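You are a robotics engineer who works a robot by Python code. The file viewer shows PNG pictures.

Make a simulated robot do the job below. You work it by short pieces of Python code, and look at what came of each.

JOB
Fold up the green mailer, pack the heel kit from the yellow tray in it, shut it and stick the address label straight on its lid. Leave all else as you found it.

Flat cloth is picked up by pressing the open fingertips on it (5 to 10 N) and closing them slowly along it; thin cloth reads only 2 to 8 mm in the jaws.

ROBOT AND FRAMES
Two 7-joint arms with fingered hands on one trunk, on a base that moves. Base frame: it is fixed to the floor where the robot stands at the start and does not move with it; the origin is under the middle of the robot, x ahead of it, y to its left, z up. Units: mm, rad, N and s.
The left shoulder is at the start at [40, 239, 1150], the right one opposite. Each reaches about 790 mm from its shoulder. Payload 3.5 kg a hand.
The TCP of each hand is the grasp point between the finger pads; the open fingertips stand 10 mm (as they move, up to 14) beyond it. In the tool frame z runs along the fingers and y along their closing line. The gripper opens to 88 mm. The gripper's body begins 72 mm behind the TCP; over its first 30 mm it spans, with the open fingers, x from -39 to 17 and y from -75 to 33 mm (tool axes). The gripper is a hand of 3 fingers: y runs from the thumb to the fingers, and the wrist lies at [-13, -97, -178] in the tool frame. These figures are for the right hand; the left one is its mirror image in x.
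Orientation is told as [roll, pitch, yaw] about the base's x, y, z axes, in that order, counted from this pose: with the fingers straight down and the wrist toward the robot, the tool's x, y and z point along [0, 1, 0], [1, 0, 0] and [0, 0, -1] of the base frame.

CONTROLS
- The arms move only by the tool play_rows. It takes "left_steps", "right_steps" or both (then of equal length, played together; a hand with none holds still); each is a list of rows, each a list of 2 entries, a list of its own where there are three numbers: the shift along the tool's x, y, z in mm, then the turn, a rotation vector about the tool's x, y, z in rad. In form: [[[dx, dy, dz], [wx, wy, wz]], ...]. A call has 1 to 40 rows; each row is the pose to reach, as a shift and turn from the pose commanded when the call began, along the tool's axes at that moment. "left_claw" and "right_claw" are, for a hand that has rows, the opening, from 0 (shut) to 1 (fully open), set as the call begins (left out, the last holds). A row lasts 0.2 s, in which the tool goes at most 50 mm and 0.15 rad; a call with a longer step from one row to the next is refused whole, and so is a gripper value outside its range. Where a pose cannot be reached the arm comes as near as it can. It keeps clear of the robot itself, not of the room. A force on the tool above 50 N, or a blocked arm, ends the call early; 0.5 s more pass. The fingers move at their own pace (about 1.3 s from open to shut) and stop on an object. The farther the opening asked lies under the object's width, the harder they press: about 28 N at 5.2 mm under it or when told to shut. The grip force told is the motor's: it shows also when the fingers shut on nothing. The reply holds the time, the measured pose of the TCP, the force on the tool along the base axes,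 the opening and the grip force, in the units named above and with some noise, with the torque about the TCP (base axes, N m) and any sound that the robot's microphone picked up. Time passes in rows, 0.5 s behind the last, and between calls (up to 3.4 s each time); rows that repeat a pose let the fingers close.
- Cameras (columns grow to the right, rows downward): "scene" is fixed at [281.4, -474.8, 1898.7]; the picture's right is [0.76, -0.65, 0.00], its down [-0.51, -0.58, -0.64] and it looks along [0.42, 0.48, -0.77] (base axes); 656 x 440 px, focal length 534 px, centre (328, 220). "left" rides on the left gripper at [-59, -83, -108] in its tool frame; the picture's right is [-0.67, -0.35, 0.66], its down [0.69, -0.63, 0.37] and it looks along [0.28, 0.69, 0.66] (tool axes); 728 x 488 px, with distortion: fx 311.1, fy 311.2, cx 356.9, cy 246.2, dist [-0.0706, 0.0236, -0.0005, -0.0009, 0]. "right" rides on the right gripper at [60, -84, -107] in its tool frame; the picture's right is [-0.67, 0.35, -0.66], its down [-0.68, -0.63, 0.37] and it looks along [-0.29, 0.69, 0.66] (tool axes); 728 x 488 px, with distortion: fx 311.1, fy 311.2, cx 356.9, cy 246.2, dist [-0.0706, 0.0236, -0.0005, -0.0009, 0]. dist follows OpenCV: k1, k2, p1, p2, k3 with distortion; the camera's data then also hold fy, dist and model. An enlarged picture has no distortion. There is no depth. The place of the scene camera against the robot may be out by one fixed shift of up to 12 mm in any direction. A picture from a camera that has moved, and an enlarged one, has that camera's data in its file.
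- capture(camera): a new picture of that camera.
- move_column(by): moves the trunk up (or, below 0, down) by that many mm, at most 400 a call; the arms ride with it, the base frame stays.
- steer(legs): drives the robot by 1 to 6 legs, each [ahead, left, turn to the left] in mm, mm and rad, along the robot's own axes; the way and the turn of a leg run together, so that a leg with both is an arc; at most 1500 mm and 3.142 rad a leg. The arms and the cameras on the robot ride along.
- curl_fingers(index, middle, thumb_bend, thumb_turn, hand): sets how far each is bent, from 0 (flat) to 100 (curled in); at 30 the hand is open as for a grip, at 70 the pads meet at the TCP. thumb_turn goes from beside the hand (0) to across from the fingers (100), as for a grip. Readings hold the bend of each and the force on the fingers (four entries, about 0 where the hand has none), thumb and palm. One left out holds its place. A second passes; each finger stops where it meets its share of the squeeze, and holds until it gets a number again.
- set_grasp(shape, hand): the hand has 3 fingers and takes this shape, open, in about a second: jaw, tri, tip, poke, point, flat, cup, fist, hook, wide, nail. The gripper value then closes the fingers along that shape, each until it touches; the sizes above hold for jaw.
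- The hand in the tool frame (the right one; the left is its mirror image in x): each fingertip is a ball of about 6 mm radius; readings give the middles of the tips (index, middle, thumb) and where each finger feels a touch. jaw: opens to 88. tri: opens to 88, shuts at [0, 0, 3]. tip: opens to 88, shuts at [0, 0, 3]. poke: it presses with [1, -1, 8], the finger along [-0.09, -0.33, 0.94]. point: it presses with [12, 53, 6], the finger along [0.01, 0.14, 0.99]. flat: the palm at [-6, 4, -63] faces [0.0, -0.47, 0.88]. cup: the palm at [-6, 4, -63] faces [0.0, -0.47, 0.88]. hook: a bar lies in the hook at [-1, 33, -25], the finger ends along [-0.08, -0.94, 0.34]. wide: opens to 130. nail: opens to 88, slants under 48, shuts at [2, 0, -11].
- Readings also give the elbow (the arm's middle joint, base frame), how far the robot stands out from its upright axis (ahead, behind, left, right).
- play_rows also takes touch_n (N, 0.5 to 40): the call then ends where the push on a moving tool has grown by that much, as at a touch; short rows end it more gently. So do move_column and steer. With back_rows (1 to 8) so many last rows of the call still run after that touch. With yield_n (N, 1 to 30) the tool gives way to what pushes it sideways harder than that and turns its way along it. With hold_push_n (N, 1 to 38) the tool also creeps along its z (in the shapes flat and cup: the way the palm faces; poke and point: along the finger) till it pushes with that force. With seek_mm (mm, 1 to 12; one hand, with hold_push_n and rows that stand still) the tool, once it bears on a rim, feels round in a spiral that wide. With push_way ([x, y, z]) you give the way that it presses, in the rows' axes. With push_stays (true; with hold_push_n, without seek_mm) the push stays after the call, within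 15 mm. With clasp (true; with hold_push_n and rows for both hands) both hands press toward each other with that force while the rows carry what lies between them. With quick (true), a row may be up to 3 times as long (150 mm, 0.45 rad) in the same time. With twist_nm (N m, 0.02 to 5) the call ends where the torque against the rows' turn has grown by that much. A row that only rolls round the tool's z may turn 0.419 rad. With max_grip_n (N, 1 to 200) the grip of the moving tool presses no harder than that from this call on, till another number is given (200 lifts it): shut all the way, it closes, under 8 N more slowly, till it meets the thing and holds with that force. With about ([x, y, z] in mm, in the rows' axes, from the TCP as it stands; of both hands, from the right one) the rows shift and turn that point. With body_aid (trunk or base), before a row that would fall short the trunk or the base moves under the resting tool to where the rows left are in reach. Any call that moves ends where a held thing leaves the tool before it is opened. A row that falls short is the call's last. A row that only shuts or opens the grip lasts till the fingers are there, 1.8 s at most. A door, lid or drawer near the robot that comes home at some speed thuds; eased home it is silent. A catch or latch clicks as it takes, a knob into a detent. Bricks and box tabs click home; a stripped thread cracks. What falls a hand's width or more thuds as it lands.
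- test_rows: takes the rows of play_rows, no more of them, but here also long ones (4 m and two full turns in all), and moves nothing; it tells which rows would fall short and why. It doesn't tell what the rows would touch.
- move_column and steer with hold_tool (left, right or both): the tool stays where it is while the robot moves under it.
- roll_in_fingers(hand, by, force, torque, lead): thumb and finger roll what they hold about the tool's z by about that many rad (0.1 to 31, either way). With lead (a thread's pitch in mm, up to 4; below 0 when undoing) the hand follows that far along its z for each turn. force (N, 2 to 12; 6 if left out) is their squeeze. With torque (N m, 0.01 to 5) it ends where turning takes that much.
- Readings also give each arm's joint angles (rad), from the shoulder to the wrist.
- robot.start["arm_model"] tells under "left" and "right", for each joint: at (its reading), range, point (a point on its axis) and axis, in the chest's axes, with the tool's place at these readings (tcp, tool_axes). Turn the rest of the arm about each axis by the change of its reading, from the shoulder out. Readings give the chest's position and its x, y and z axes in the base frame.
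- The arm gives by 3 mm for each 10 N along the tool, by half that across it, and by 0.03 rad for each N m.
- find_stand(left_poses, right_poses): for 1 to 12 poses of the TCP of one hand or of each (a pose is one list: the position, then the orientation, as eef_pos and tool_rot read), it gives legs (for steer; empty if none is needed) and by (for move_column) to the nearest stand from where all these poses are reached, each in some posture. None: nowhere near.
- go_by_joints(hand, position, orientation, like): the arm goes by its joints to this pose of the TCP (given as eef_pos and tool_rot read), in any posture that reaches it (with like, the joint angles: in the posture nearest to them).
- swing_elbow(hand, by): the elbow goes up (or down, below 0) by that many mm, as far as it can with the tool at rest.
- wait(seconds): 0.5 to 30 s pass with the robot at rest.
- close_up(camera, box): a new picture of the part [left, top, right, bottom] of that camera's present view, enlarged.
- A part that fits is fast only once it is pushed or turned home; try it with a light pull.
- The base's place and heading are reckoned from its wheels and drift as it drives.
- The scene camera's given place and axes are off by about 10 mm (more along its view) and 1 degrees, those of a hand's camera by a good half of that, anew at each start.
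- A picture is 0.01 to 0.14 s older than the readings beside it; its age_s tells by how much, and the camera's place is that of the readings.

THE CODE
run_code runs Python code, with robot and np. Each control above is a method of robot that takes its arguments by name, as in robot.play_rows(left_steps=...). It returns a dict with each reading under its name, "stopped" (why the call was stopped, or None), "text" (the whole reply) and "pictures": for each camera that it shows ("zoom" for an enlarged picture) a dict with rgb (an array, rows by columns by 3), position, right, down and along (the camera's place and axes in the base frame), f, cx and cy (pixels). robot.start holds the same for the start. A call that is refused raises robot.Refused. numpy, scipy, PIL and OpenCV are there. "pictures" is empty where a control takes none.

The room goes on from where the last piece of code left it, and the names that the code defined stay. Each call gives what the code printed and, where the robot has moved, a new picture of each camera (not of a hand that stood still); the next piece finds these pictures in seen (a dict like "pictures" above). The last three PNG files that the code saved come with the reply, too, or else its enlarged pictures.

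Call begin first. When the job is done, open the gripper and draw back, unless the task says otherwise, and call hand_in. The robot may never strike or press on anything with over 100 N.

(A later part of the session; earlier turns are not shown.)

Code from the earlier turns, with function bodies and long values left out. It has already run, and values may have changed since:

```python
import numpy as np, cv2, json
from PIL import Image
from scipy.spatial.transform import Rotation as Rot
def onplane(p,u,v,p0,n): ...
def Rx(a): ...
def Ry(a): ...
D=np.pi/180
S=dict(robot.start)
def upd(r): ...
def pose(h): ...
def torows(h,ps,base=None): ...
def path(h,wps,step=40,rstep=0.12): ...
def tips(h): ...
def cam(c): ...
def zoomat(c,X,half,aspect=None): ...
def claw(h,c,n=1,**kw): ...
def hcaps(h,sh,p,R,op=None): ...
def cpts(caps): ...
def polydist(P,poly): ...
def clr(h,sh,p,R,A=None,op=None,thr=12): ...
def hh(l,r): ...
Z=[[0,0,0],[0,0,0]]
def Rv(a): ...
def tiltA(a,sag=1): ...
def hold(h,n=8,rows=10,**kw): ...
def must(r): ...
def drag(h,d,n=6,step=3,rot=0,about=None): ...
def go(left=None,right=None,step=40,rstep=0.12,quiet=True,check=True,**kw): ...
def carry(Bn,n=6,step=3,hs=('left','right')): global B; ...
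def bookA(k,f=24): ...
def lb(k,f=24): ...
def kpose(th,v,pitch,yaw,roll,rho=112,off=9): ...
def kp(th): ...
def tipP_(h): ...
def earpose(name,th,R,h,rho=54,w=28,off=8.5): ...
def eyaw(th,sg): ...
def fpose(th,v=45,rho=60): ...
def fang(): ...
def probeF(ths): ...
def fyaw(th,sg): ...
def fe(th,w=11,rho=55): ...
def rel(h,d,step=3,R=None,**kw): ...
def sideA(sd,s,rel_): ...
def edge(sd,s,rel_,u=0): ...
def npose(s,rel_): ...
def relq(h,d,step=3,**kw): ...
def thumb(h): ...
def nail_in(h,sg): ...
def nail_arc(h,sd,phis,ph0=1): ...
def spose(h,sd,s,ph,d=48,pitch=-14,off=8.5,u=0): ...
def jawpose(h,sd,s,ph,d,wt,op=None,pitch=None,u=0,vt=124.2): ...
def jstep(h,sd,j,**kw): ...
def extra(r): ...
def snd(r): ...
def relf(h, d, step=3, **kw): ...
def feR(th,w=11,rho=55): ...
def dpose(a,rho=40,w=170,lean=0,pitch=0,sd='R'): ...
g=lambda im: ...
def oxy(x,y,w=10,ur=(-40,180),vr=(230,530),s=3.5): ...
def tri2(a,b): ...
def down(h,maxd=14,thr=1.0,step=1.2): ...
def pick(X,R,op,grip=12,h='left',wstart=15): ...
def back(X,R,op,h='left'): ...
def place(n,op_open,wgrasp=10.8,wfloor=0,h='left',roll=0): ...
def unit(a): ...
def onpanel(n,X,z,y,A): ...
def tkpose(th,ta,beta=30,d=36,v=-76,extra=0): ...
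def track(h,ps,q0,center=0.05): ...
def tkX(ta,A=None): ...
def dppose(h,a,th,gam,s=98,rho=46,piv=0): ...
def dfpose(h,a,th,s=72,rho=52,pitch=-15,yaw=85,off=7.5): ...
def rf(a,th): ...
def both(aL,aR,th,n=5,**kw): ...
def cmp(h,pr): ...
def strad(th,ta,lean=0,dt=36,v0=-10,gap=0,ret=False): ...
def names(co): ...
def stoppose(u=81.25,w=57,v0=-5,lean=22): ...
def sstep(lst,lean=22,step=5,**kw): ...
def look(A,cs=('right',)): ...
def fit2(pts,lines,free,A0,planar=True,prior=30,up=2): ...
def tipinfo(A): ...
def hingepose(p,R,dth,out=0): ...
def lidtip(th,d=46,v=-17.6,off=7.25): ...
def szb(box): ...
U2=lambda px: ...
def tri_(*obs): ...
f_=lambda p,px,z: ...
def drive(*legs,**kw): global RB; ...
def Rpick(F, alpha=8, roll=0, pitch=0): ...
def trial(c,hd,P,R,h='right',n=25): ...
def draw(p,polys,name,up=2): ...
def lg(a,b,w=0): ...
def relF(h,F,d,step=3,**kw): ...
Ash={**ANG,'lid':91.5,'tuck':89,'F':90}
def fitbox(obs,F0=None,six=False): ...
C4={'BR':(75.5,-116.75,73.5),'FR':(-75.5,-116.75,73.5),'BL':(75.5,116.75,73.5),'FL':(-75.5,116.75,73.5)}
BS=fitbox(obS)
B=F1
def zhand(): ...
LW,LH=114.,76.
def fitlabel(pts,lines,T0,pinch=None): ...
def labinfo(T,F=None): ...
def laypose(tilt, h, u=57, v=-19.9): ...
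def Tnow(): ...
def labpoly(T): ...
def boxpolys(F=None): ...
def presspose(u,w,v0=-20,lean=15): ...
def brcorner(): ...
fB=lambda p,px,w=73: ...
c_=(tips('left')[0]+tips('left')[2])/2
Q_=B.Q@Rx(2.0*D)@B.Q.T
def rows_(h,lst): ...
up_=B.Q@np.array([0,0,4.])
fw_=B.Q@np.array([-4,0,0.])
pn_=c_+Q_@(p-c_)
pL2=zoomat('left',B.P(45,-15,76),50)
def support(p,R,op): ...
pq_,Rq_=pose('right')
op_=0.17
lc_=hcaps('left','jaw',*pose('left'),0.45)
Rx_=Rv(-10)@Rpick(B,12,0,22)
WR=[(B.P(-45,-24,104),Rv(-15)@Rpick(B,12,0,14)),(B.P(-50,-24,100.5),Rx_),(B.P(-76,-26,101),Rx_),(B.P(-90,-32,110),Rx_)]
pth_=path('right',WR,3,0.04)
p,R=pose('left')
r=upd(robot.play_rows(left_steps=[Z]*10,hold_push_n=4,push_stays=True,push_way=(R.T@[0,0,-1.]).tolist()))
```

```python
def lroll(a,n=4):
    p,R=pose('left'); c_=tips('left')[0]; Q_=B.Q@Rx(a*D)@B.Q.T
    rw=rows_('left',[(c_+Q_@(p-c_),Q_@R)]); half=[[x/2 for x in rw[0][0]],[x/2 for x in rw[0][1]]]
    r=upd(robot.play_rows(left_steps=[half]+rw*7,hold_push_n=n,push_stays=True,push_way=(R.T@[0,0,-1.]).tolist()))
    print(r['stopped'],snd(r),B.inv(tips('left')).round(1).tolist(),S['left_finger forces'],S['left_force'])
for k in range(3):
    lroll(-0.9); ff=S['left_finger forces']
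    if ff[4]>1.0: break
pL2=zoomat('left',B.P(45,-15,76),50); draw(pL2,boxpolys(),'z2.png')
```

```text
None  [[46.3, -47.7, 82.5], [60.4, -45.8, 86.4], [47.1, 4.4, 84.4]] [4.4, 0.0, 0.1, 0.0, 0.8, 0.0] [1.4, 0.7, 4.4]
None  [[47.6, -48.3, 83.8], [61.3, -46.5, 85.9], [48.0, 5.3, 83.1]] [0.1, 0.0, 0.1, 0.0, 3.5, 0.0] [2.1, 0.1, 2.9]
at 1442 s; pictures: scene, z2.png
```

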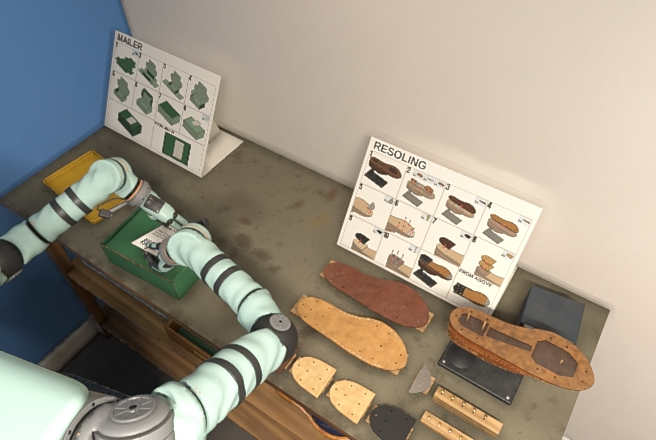

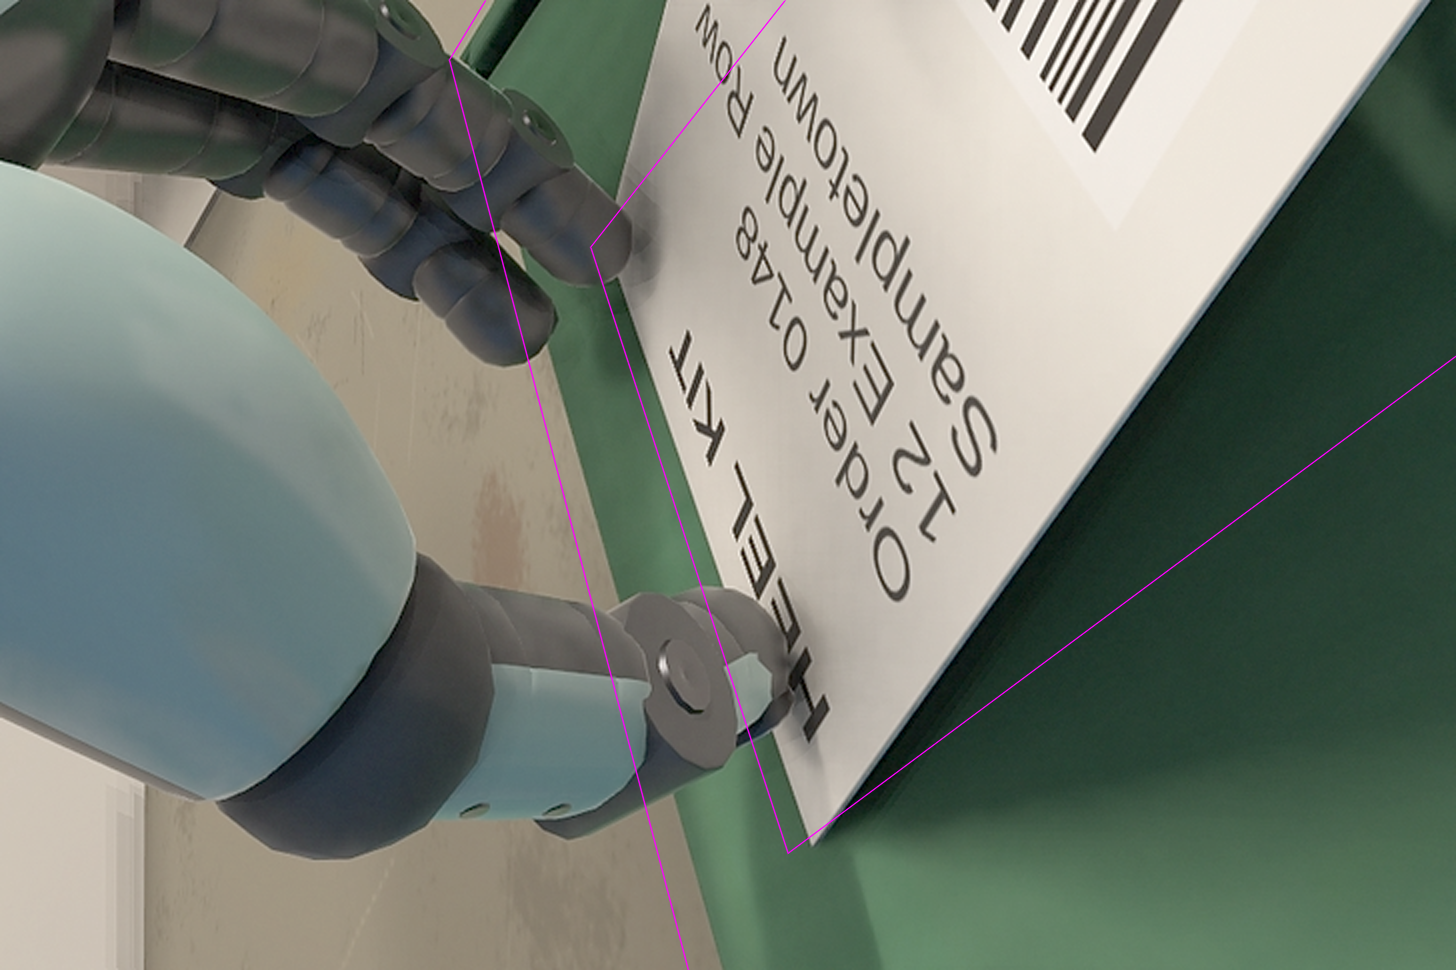

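```python
lroll(0.45,n=4.5)
ff=S['left_finger forces']
if min(ff[0],ff[4])<0.6: lroll(0.35 if ff[0]<ff[4] else -0.3,n=4.5)
r=claw('right',0.17,6); print(r['stopped'],snd(r),B.inv(tips('right')).round(1).tolist(),S['right_finger forces'],S['left_finger forces'])
pL2=zoomat('left',B.P(15,-15,80),75); draw(pL2,boxpolys(),'z2.png')
```

```text
None  [[47.6, -48.5, 84.2], [61.4, -46.7, 86.3], [47.7, 5.3, 81.9]] [0.0, 0.0, 0.0, 0.0, 3.8, 0.0] [2.2, -0.5, 4.0]
None  [[47.2, -48.6, 84.0], [61.0, -46.8, 86.1], [47.4, 5.3, 82.4]] [0.0, 0.0, 0.1, 0.0, 5.0, 0.0] [0.3, 0.4, 5.4]
None  [[-40.8, -22.8, 93.0], [-55.4, -19.7, 96.5], [-36.7, -19.7, 119.5]] [0.1, 0.3, 0.0, 0.0, 0.0, 0.0] [0.0, 0.0, 0.0, 0.1, 5.0, 0.0]
at 1448 s; pictures: scene, right, z2.png
```

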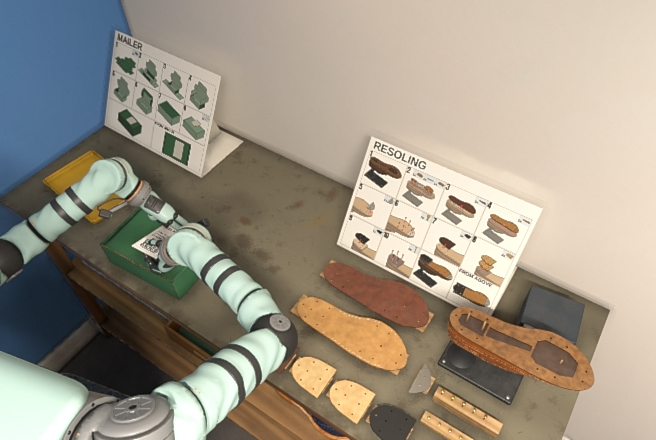

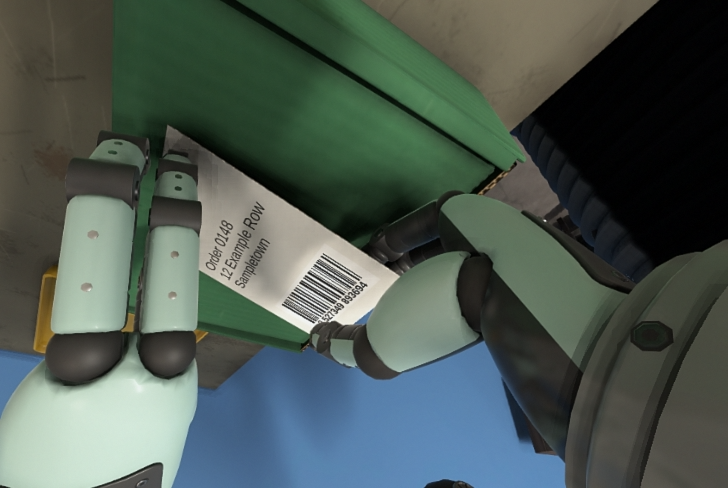

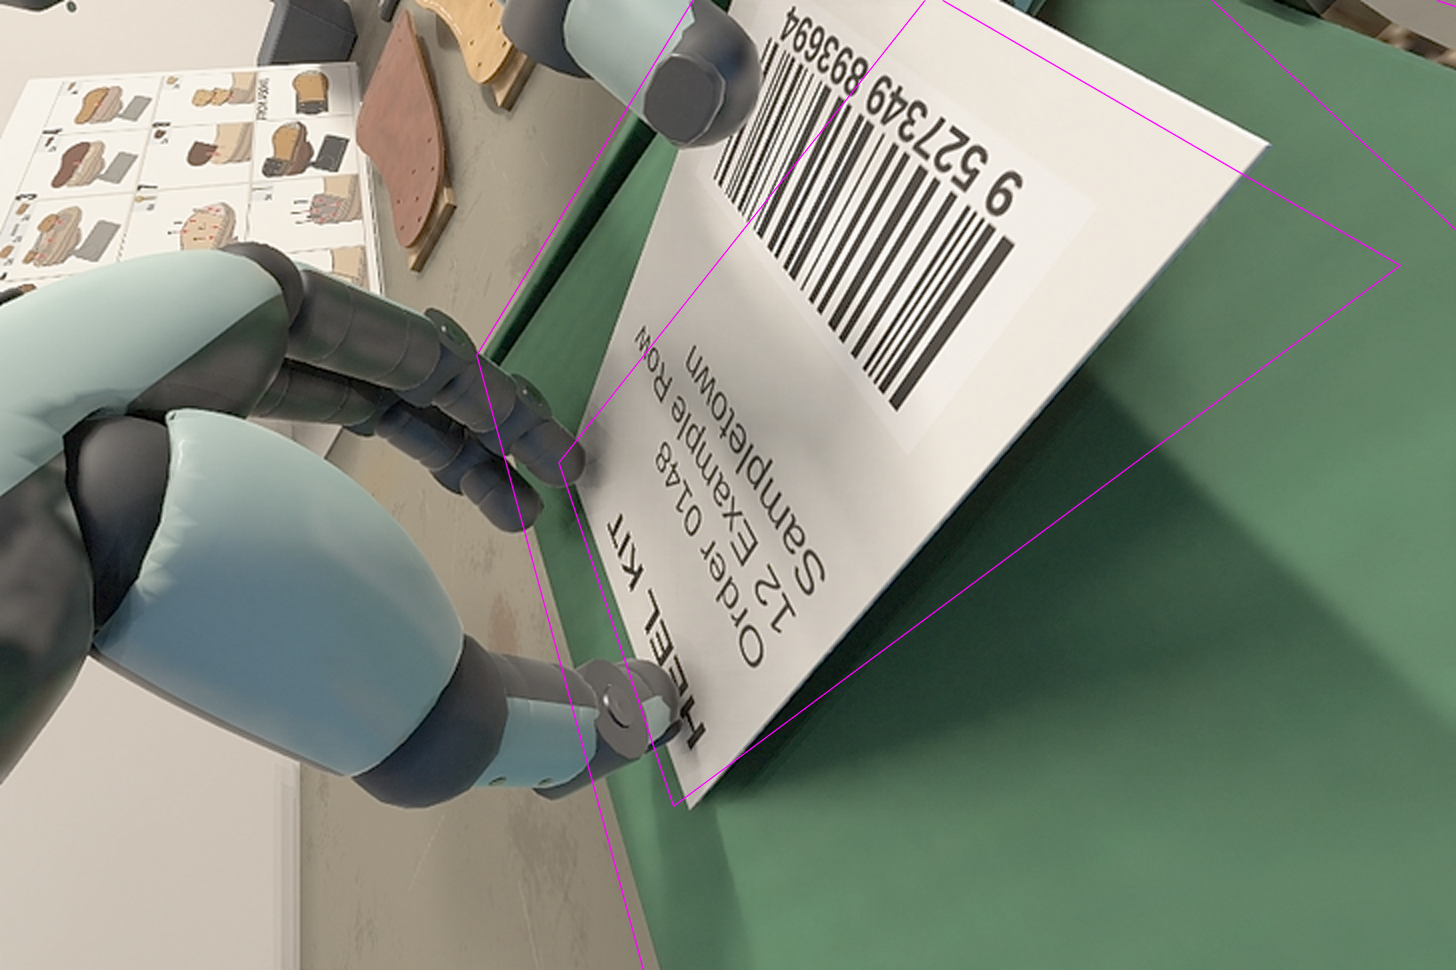

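```python
for k in range(3):
    lroll(0.6,n=5); ff=S['left_finger forces']
    if ff[0]>0.6: break
pL2=zoomat('left',B.P(15,-15,80),85); draw(pL2,[],'z2.png')
pR2=cam('right'); draw(pR2,[],'z1.png')
```

```text
None  [[45.8, -47.3, 80.9], [59.6, -45.4, 83.0], [45.9, 6.6, 79.4]] [1.1, 0.0, 0.0, 0.0, 3.1, 0.1] [0.6, -0.1, 5.1]
at 1450 s; pictures: scene, z2.png, z1.png
```

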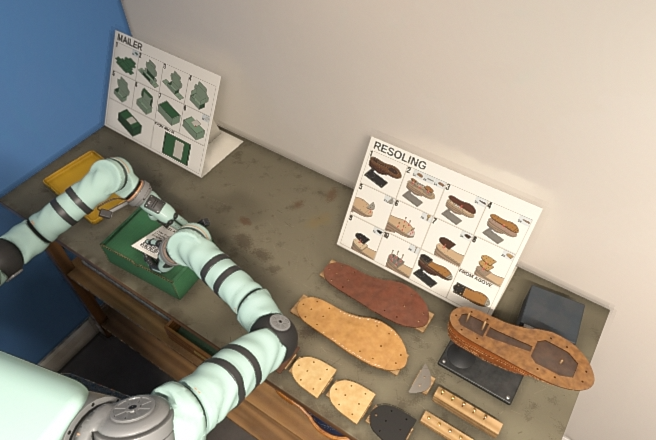

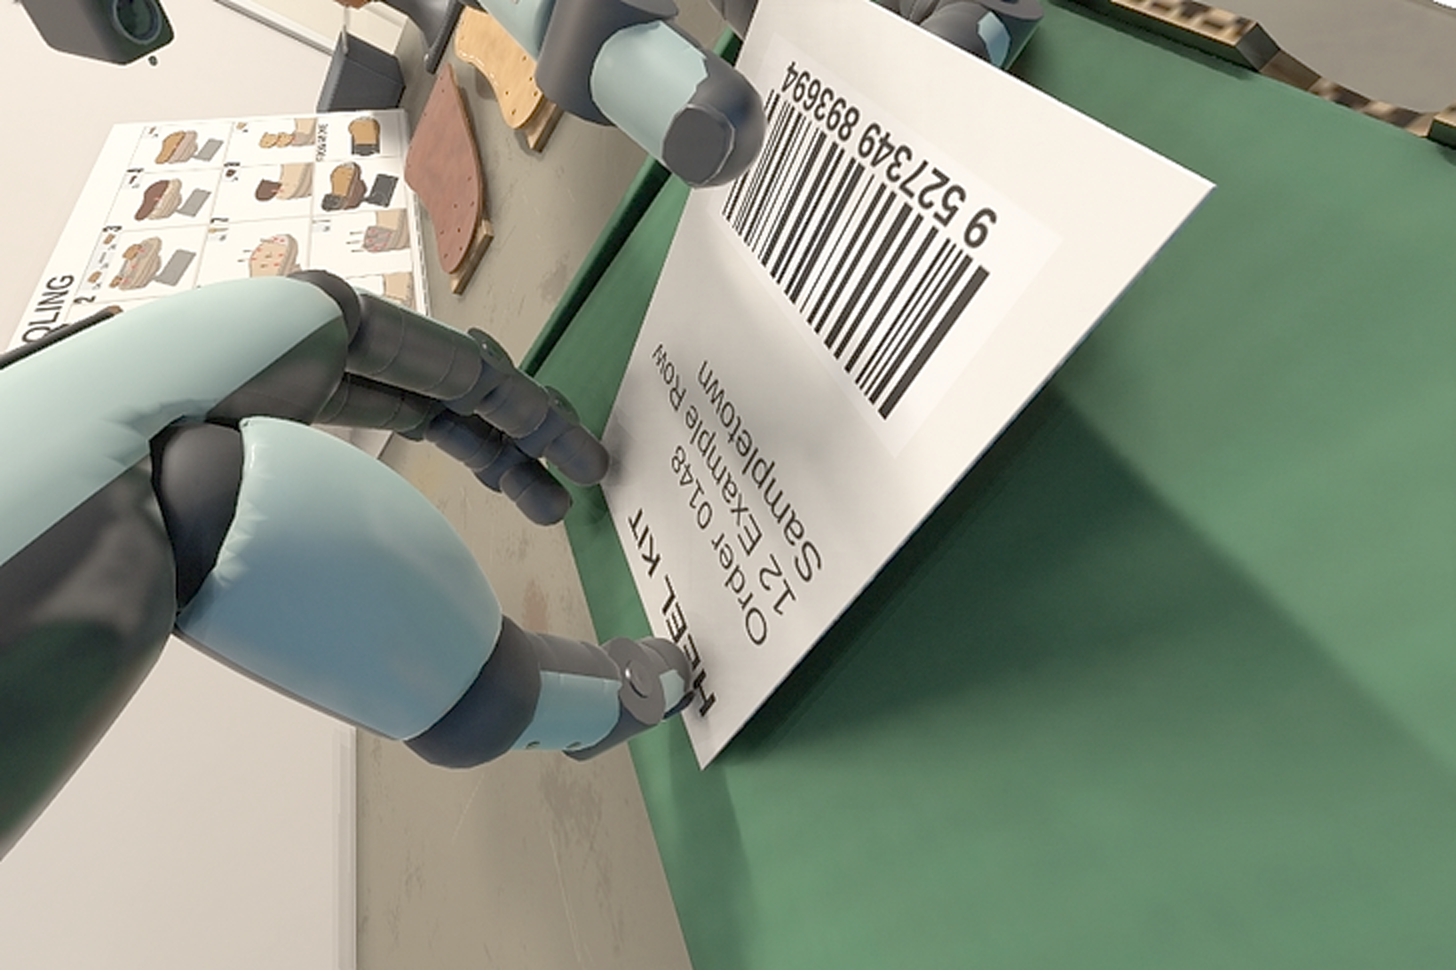

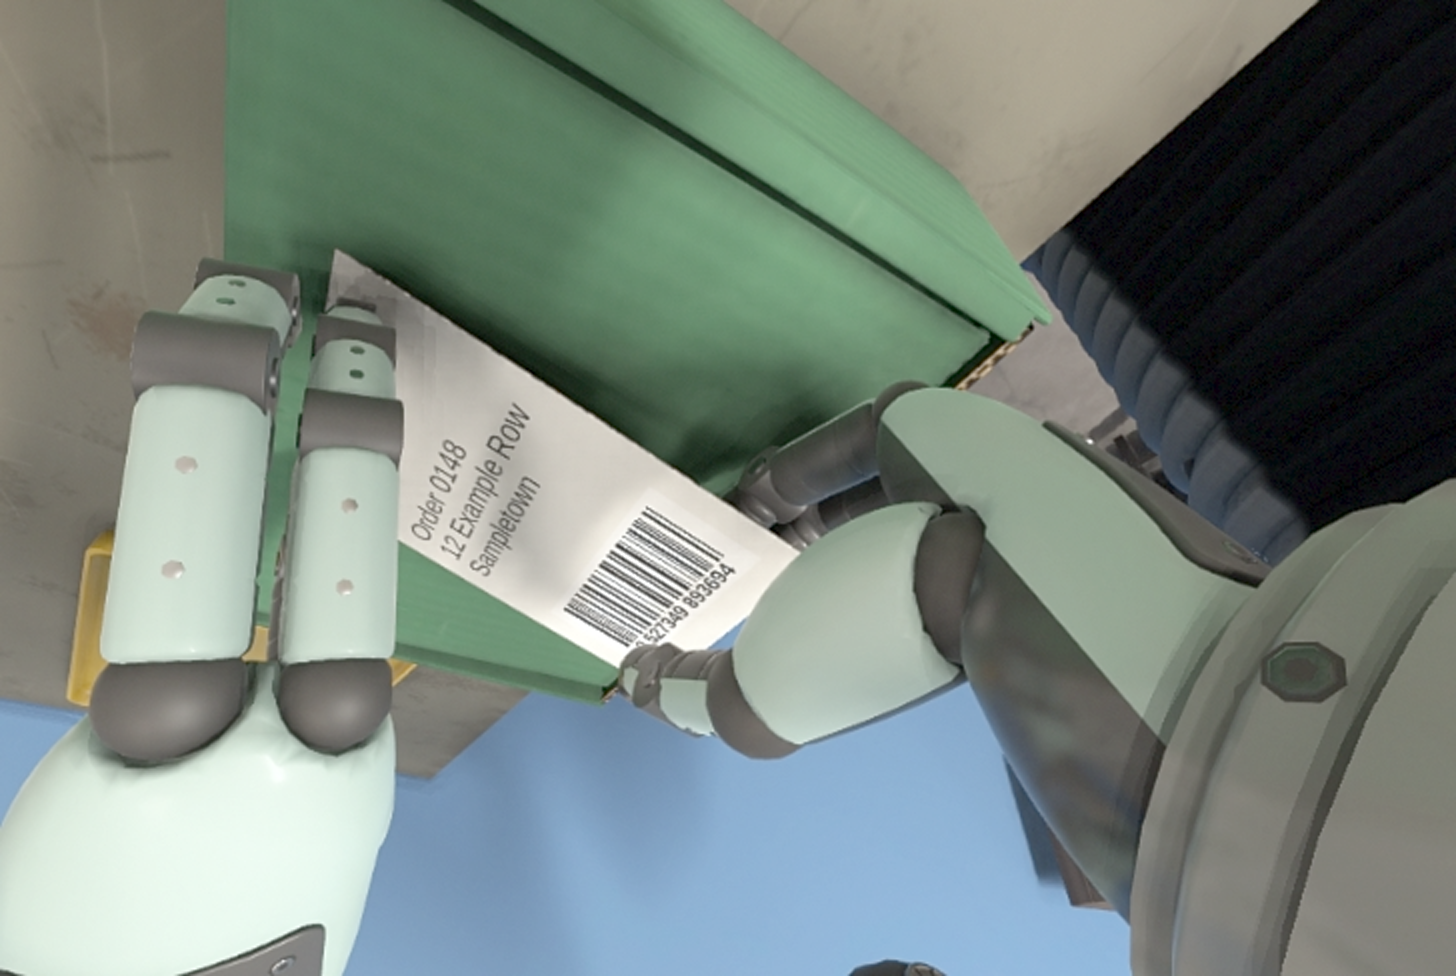

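```python
def ang(a,b): d=np.array(b,float)-np.array(a,float); return round(float(np.degrees(np.arctan2(-d[0],d[1]))),2)
a1,a2=fB(pL2,(606,497),72),fB(pL2,(703,769),72); b1,b2=fB(pL2,(567,535),72),fB(pL2,(690,965),72)
print(a1,a2,ang(a1,a2),'back',b1,b2,ang(b1,b2))
print('R: BR',fB(pR2,(335,249)),'back edge',fB(pR2,(226,10)),fB(pR2,(224,250)))
print(S['right_fingertips'],S['right_opening'])
```

```text
[ 52.9 -44.4] [52.6 19.5] 0.27 back [ 71.4 -46.9] [71.6 43.6] -0.13
R: BR [ 54.5 -57.2] back edge [ 73.6 -88.8] [ 73.2 -46.1]
[[5.1, 12.7, 2.9], [-10.1, 14.4, 2.8], [-0.6, -13.6, 2.2]] 15.0
at 1450 s; pictures: none, as the robot has not moved
```

```python
WR=[(B.P(-45,-24,104.5),Rv(-15)@Rpick(B,12,0,14)),(B.P(-51,-24,101.5),Rx_)]
r=go(right=WR,step=1.5,rstep=0.02,touch_n=3); print(snd(r),B.inv(tips('right')).round(1).tolist(),S['right_finger forces'],S['left_finger forces'])
r=go(right=[(B.P(-78,-26,102),Rx_)],step=1.2,touch_n=3); print(snd(r),B.inv(tips('right')).round(1).tolist(),S['right_finger forces'],S['left_finger forces'])
r=upd(robot.wait(seconds=1.0)); print(snd(r),S['left_finger forces'],B.inv(tips('left')).round(1).tolist())
pL2=zoomat('left',B.P(5,-15,75),90); draw(pL2,boxpolys(),'z2.png')
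pR2=cam('right'); draw(pR2,boxpolys(),'z1.png')
```

```text
[[-47.1, -27.6, 86.7], [-60.9, -24.4, 88.7], [-46.2, -17.6, 112.6]] [0.2, 0.0, 0.1, 0.0, 0.0, 0.0] [1.6, 0.0, 0.0, 0.1, 1.9, 0.0]
 [[-75.4, -30.5, 86.7], [-90.0, -25.8, 90.0], [-75.4, -19.0, 113.9]] [0.1, 0.0, 0.0, 0.0, 0.0, 0.0] [1.2, 0.0, 0.0, 0.1, 2.9, 0.0]
 [0.1, 0.0, 0.0, 0.0, 3.8, 0.1] [[45.9, -47.2, 78.4], [59.8, -45.8, 80.8], [46.5, 6.0, 78.3]]
at 1460 s; pictures: scene, right, left, z2.png, z1.png
```

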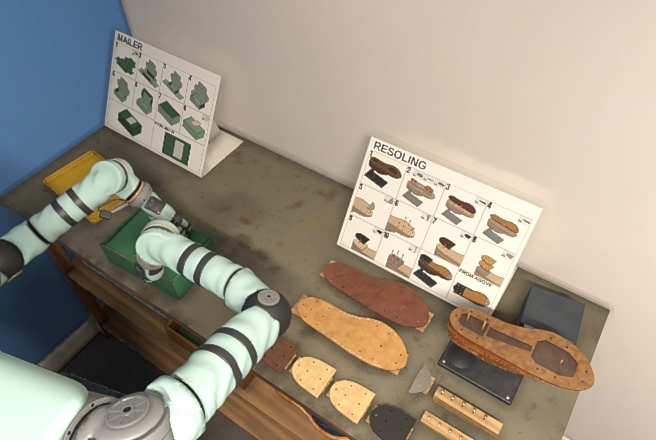

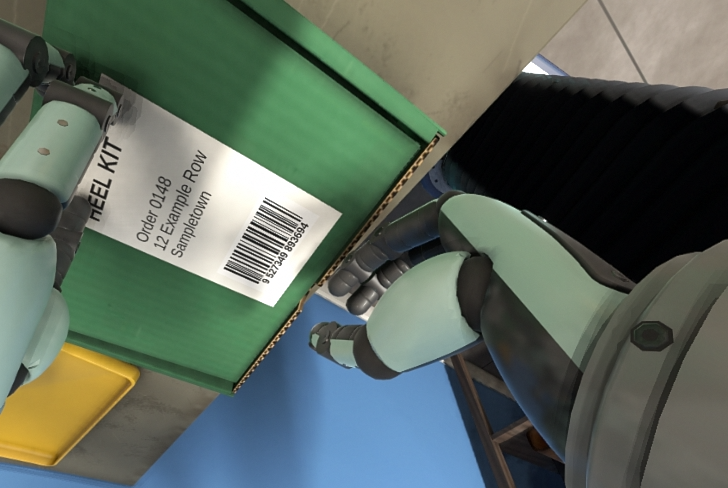

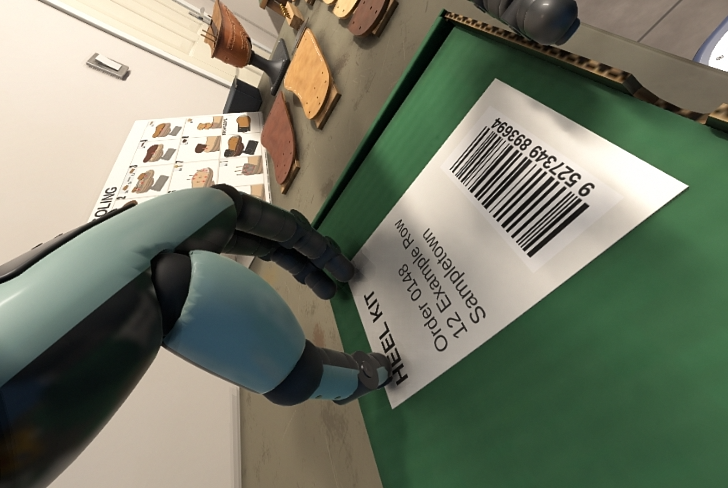

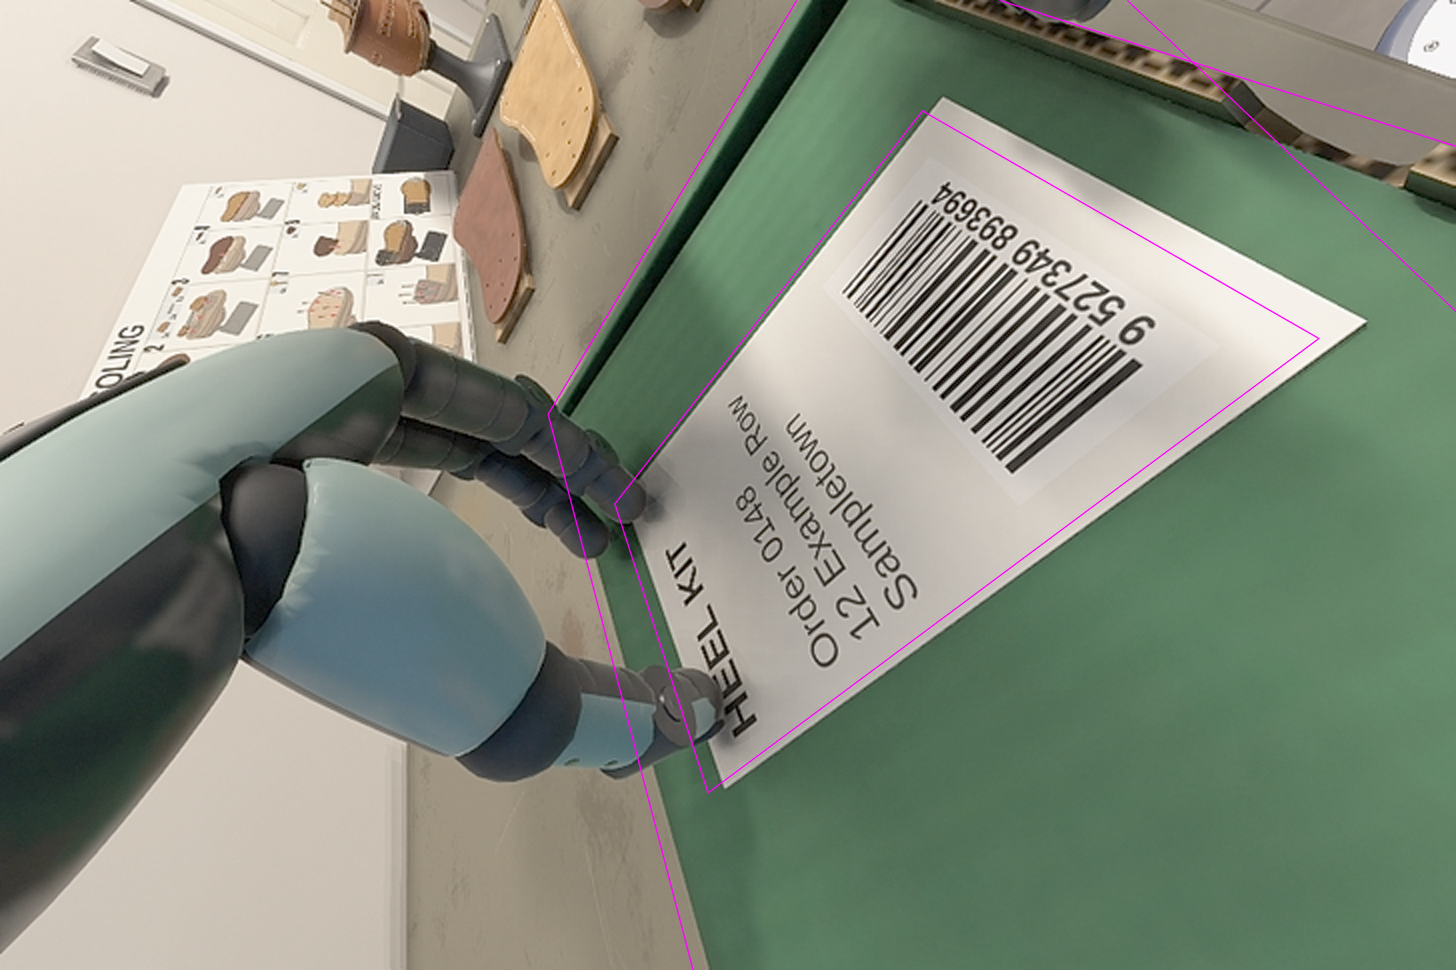

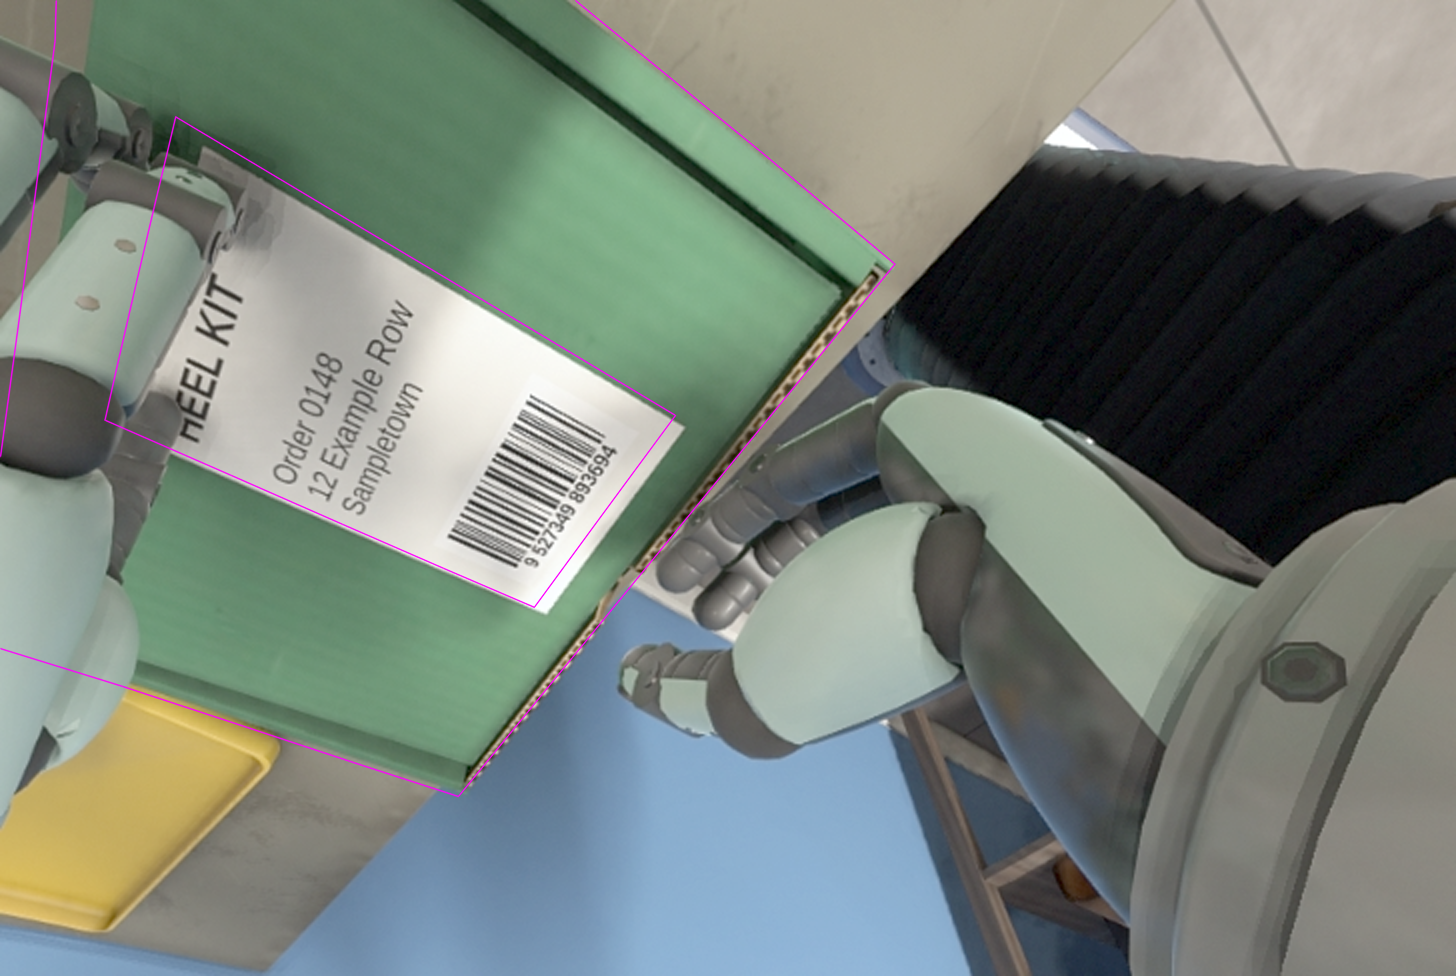

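```python
relf('left',(0,0,6),step=2); print(S['left_finger forces'])
relf('left',(0,20,60),step=15)
relf('right',(-10,-30,30),step=12)
go(right=[(B.P(-110,-260,230),Rpick(B,35,0,22))],step=30); print(S['right_joint angles'],S['stands out'])
zb1=zoomat('scene',BS.P(0,0,55),120); Image.fromarray(cv2.resize(g(zb1['rgb']),None,fx=2,fy=2,interpolation=cv2.INTER_CUBIC)).save('z1.png')
pL3=cam('left'); draw(pL3,[],'z2.png')
```

```text
[0.1, 0.0, 0.0, 0.0, 0.0, 0.1]
[0.967, 1.157, -0.609, 2.515, 1.798, -1.707, -1.95] [626.0, 263.0, 408.0, 546.0]
at 1466 s; pictures: scene, right, left, z1.png, z2.png
```

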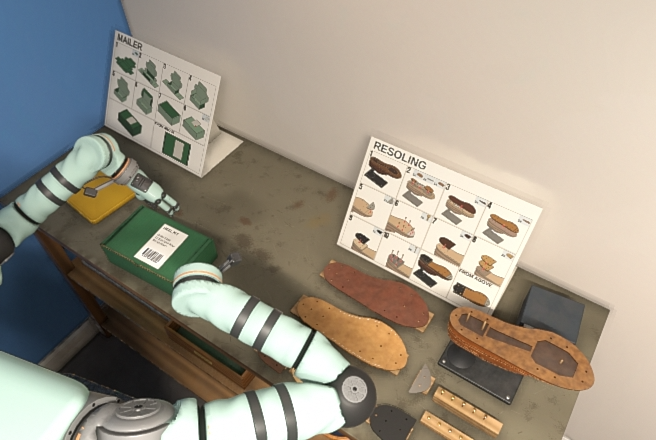

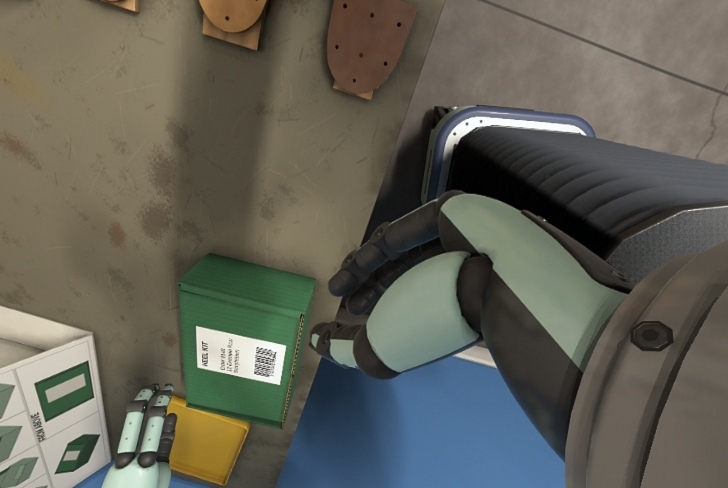

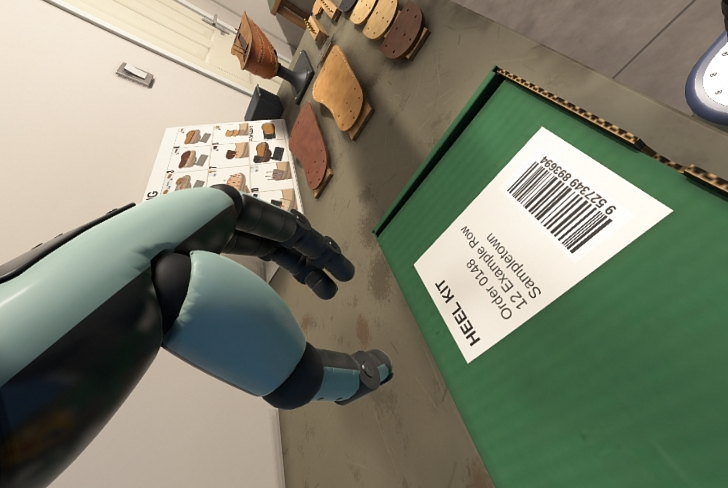

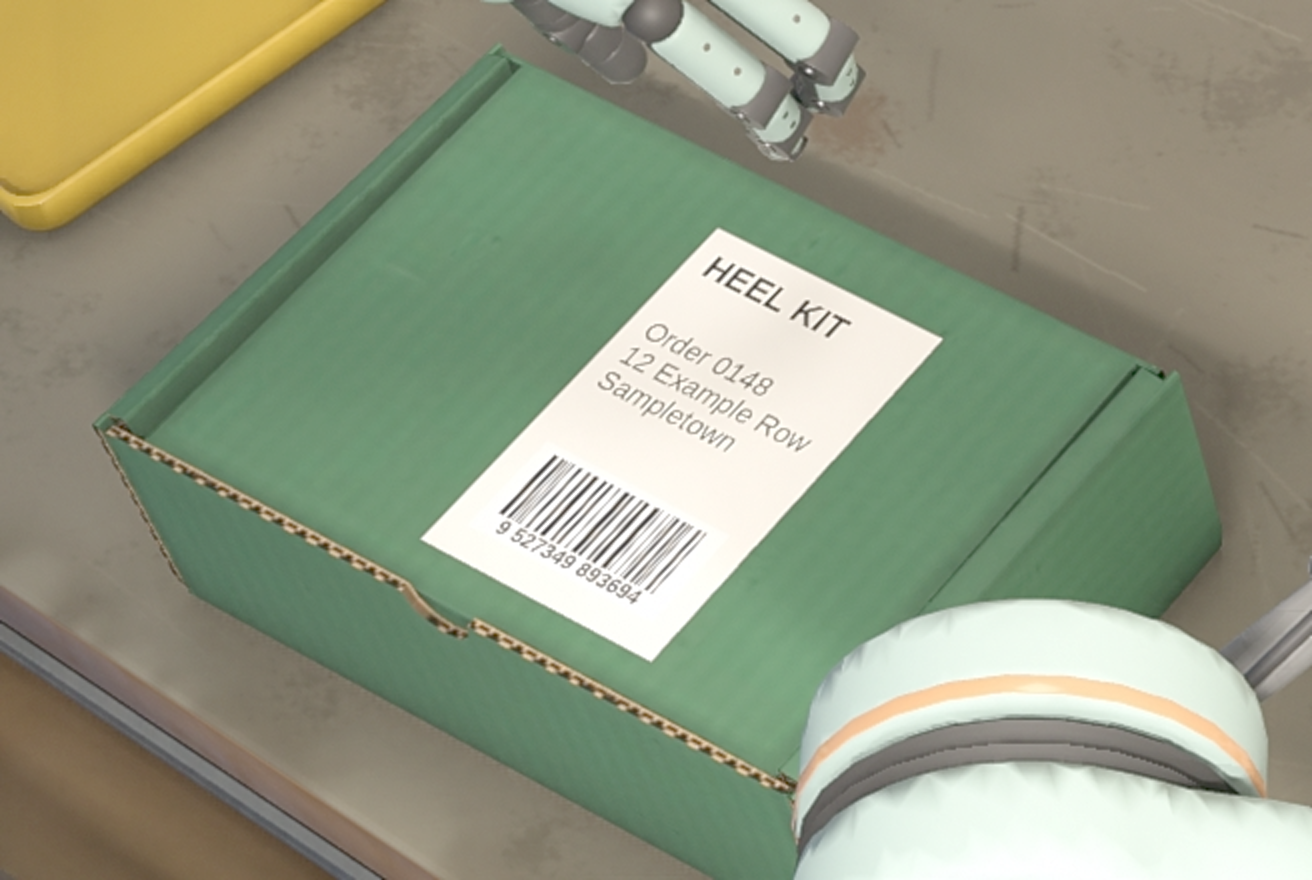

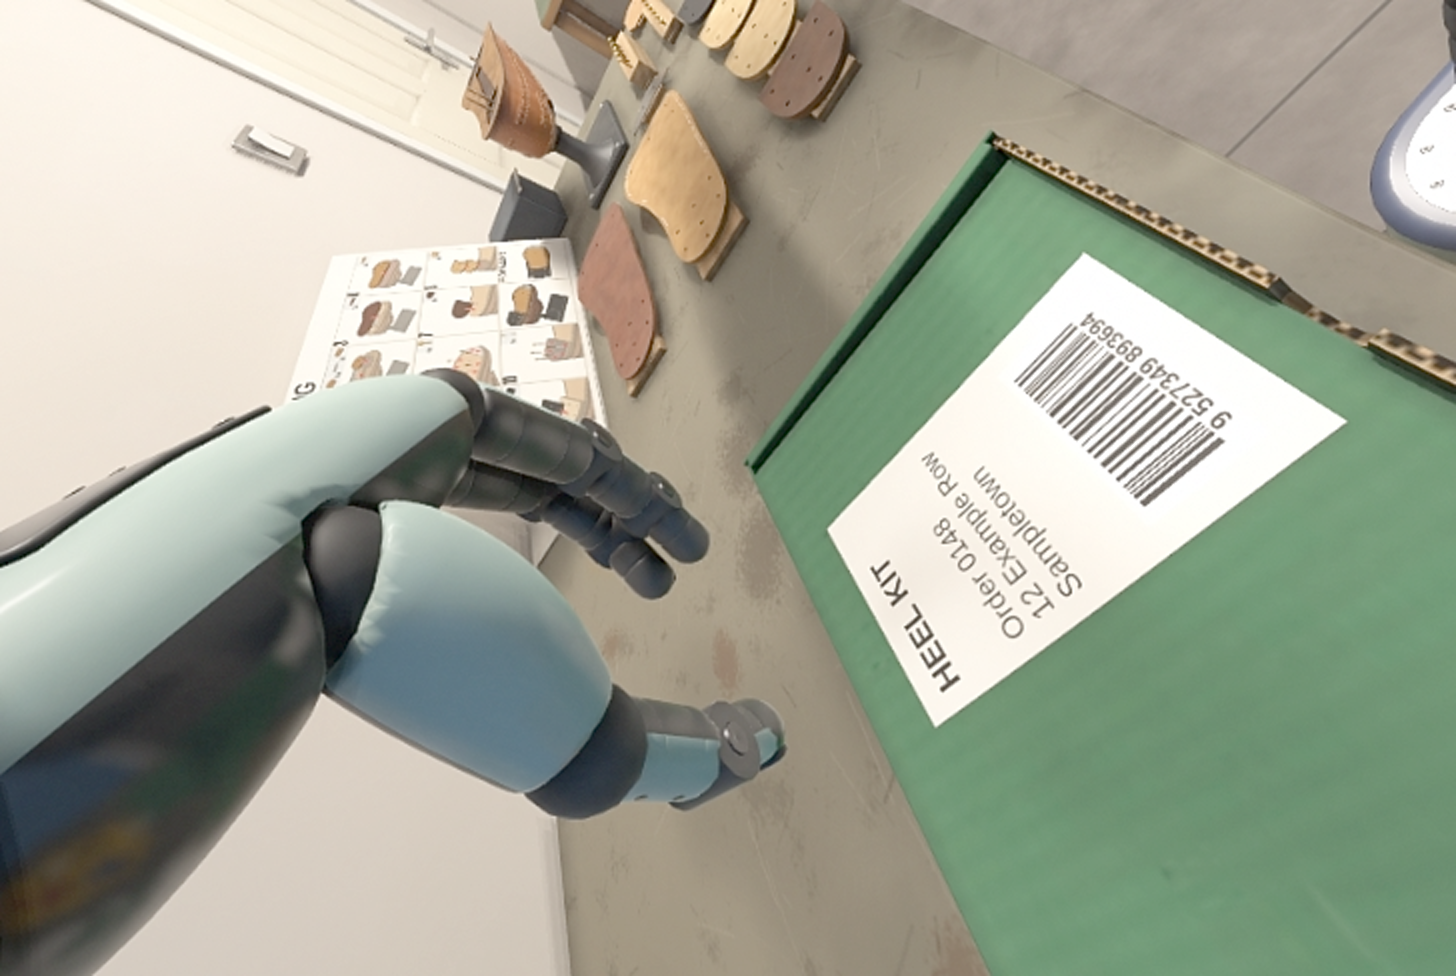

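```python
zR3=zoomat('right',B.P(0,0,70),125); Image.fromarray(cv2.resize(g(zR3['rgb']),None,fx=2,fy=2,interpolation=cv2.INTER_CUBIC)).save('z1.png')
def measure(p,F,pts,sink=2.0):
    n=F.Q@np.array([-np.sin(sink*D),0,np.cos(sink*D)]); o=F.P(74,0,74.2)
    C={k:F.inv(onplane(p,*U2(px),o,n)) for k,px in pts.items()}
    c=np.mean(list(C.values()),0); l=(C['BL']+C['BR']-C['FL']-C['FR'])/2; s=(C['BL']+C['FL']-C['BR']-C['FR'])/2
    print('centre',c[:2].round(1),'size',np.linalg.norm(l).round(1),np.linalg.norm(s).round(1),'yaw long',np.degrees(np.arctan2(l[1],l[0])).round(2),'yaw short',np.degrees(np.arctan2(-s[0],s[1])).round(2))
Fs=fitbox([(zb1,C4['BL'],(500,44)),(zb1,C4['BR'],(1178,374)),(zb1,C4['FL'],(93,424))],F0=BS)
for sk in (1,2,3): measure(zb1,Fs,{'BL':(718,227),'BR':(943,338),'FR':(652,662),'FL':(421,539)},sk)
```

```text
[-0.2  0.1 -0.3] [-0.1 -0.6 -0.3  0.2  0.5  0.4]
centre [ -2.8 -18.8] size 114.9 76.6 yaw long 0.81 yaw short 0.11
centre [ -2.2 -17.9] size 114.2 76.7 yaw long 0.09 yaw short 0.11
centre [ -1.7 -16.9] size 113.5 76.8 yaw long -0.63 yaw short 0.11
at 1466 s; pictures: z1.png
```

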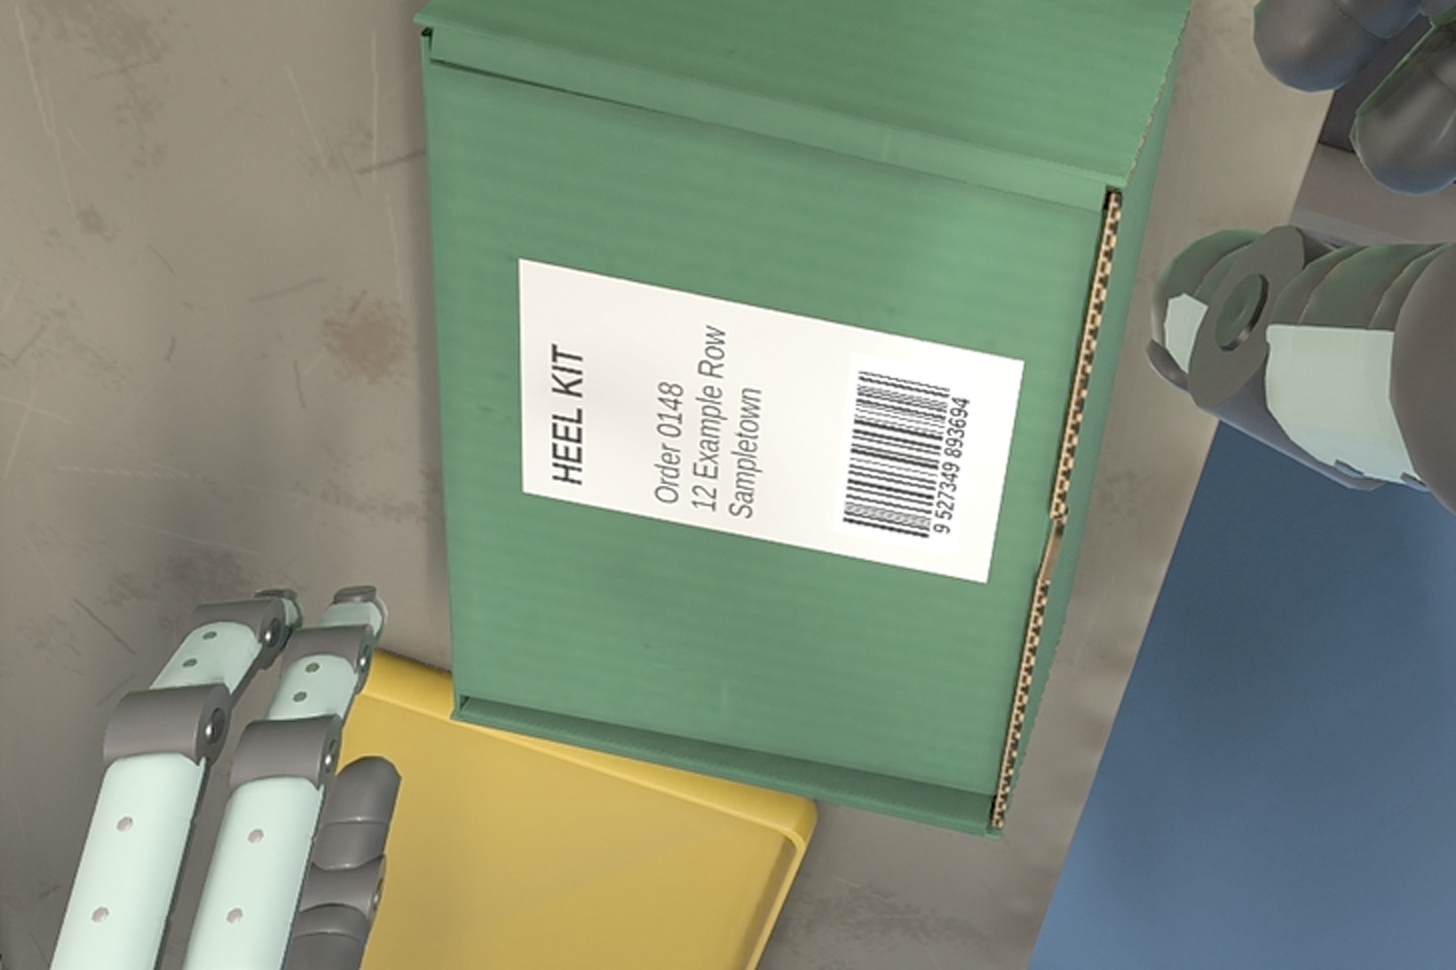

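```python
Fr_=fitbox([(zR3,C4['BR'],(416,18)),(zR3,C4['FR'],(1128,184)),(zR3,C4['BL'],(451,718)),(zR3,C4['FL'],(1001,837))],six=True)
for sk in (2,2.5): measure(zR3,Fr_,{'BR':(518,259),'BL':(523,491),'FR':(1024,361),'FL':(986,582)},sk)
Fl_=fitbox([(pL3,C4['BR'],(744,464)),(pL3,C4['FR'],(991,131)),(pL3,(-74.5,10,73),(1385,330)),(pL3,(-74.5,-10,73),(1278,278))])
for sk in (2,2.5): measure(pL3,Fl_,{'BR':(827,529),'BL':(936,727),'FR':(1085,252),'FL':(1348,421)},sk)
```

```text
[-0.8  2.   0.2 -1.2] [-0.2 -0.2 -0.   0.1  0.5 -0.3 -0.3  0.4]
centre [ -2.3 -17.6] size 114.5 76.5 yaw long -0.18 yaw short -0.01
centre [ -2.2 -16.8] size 114.4 76.7 yaw long -0.78 yaw short -0.01
[-0.5  1.1  0.2] [-2.4  0.6 -1.1 -1.4 -1.8 -0.7  3.   1.2]
centre [ -3.7 -19.5] size 112.5 75.2 yaw long -0.1 yaw short -0.21
centre [ -3.7 -19.9] size 112.8 75.5 yaw long 0.19 yaw short -0.22
at 1466 s; pictures: none, as the robot has not moved
```

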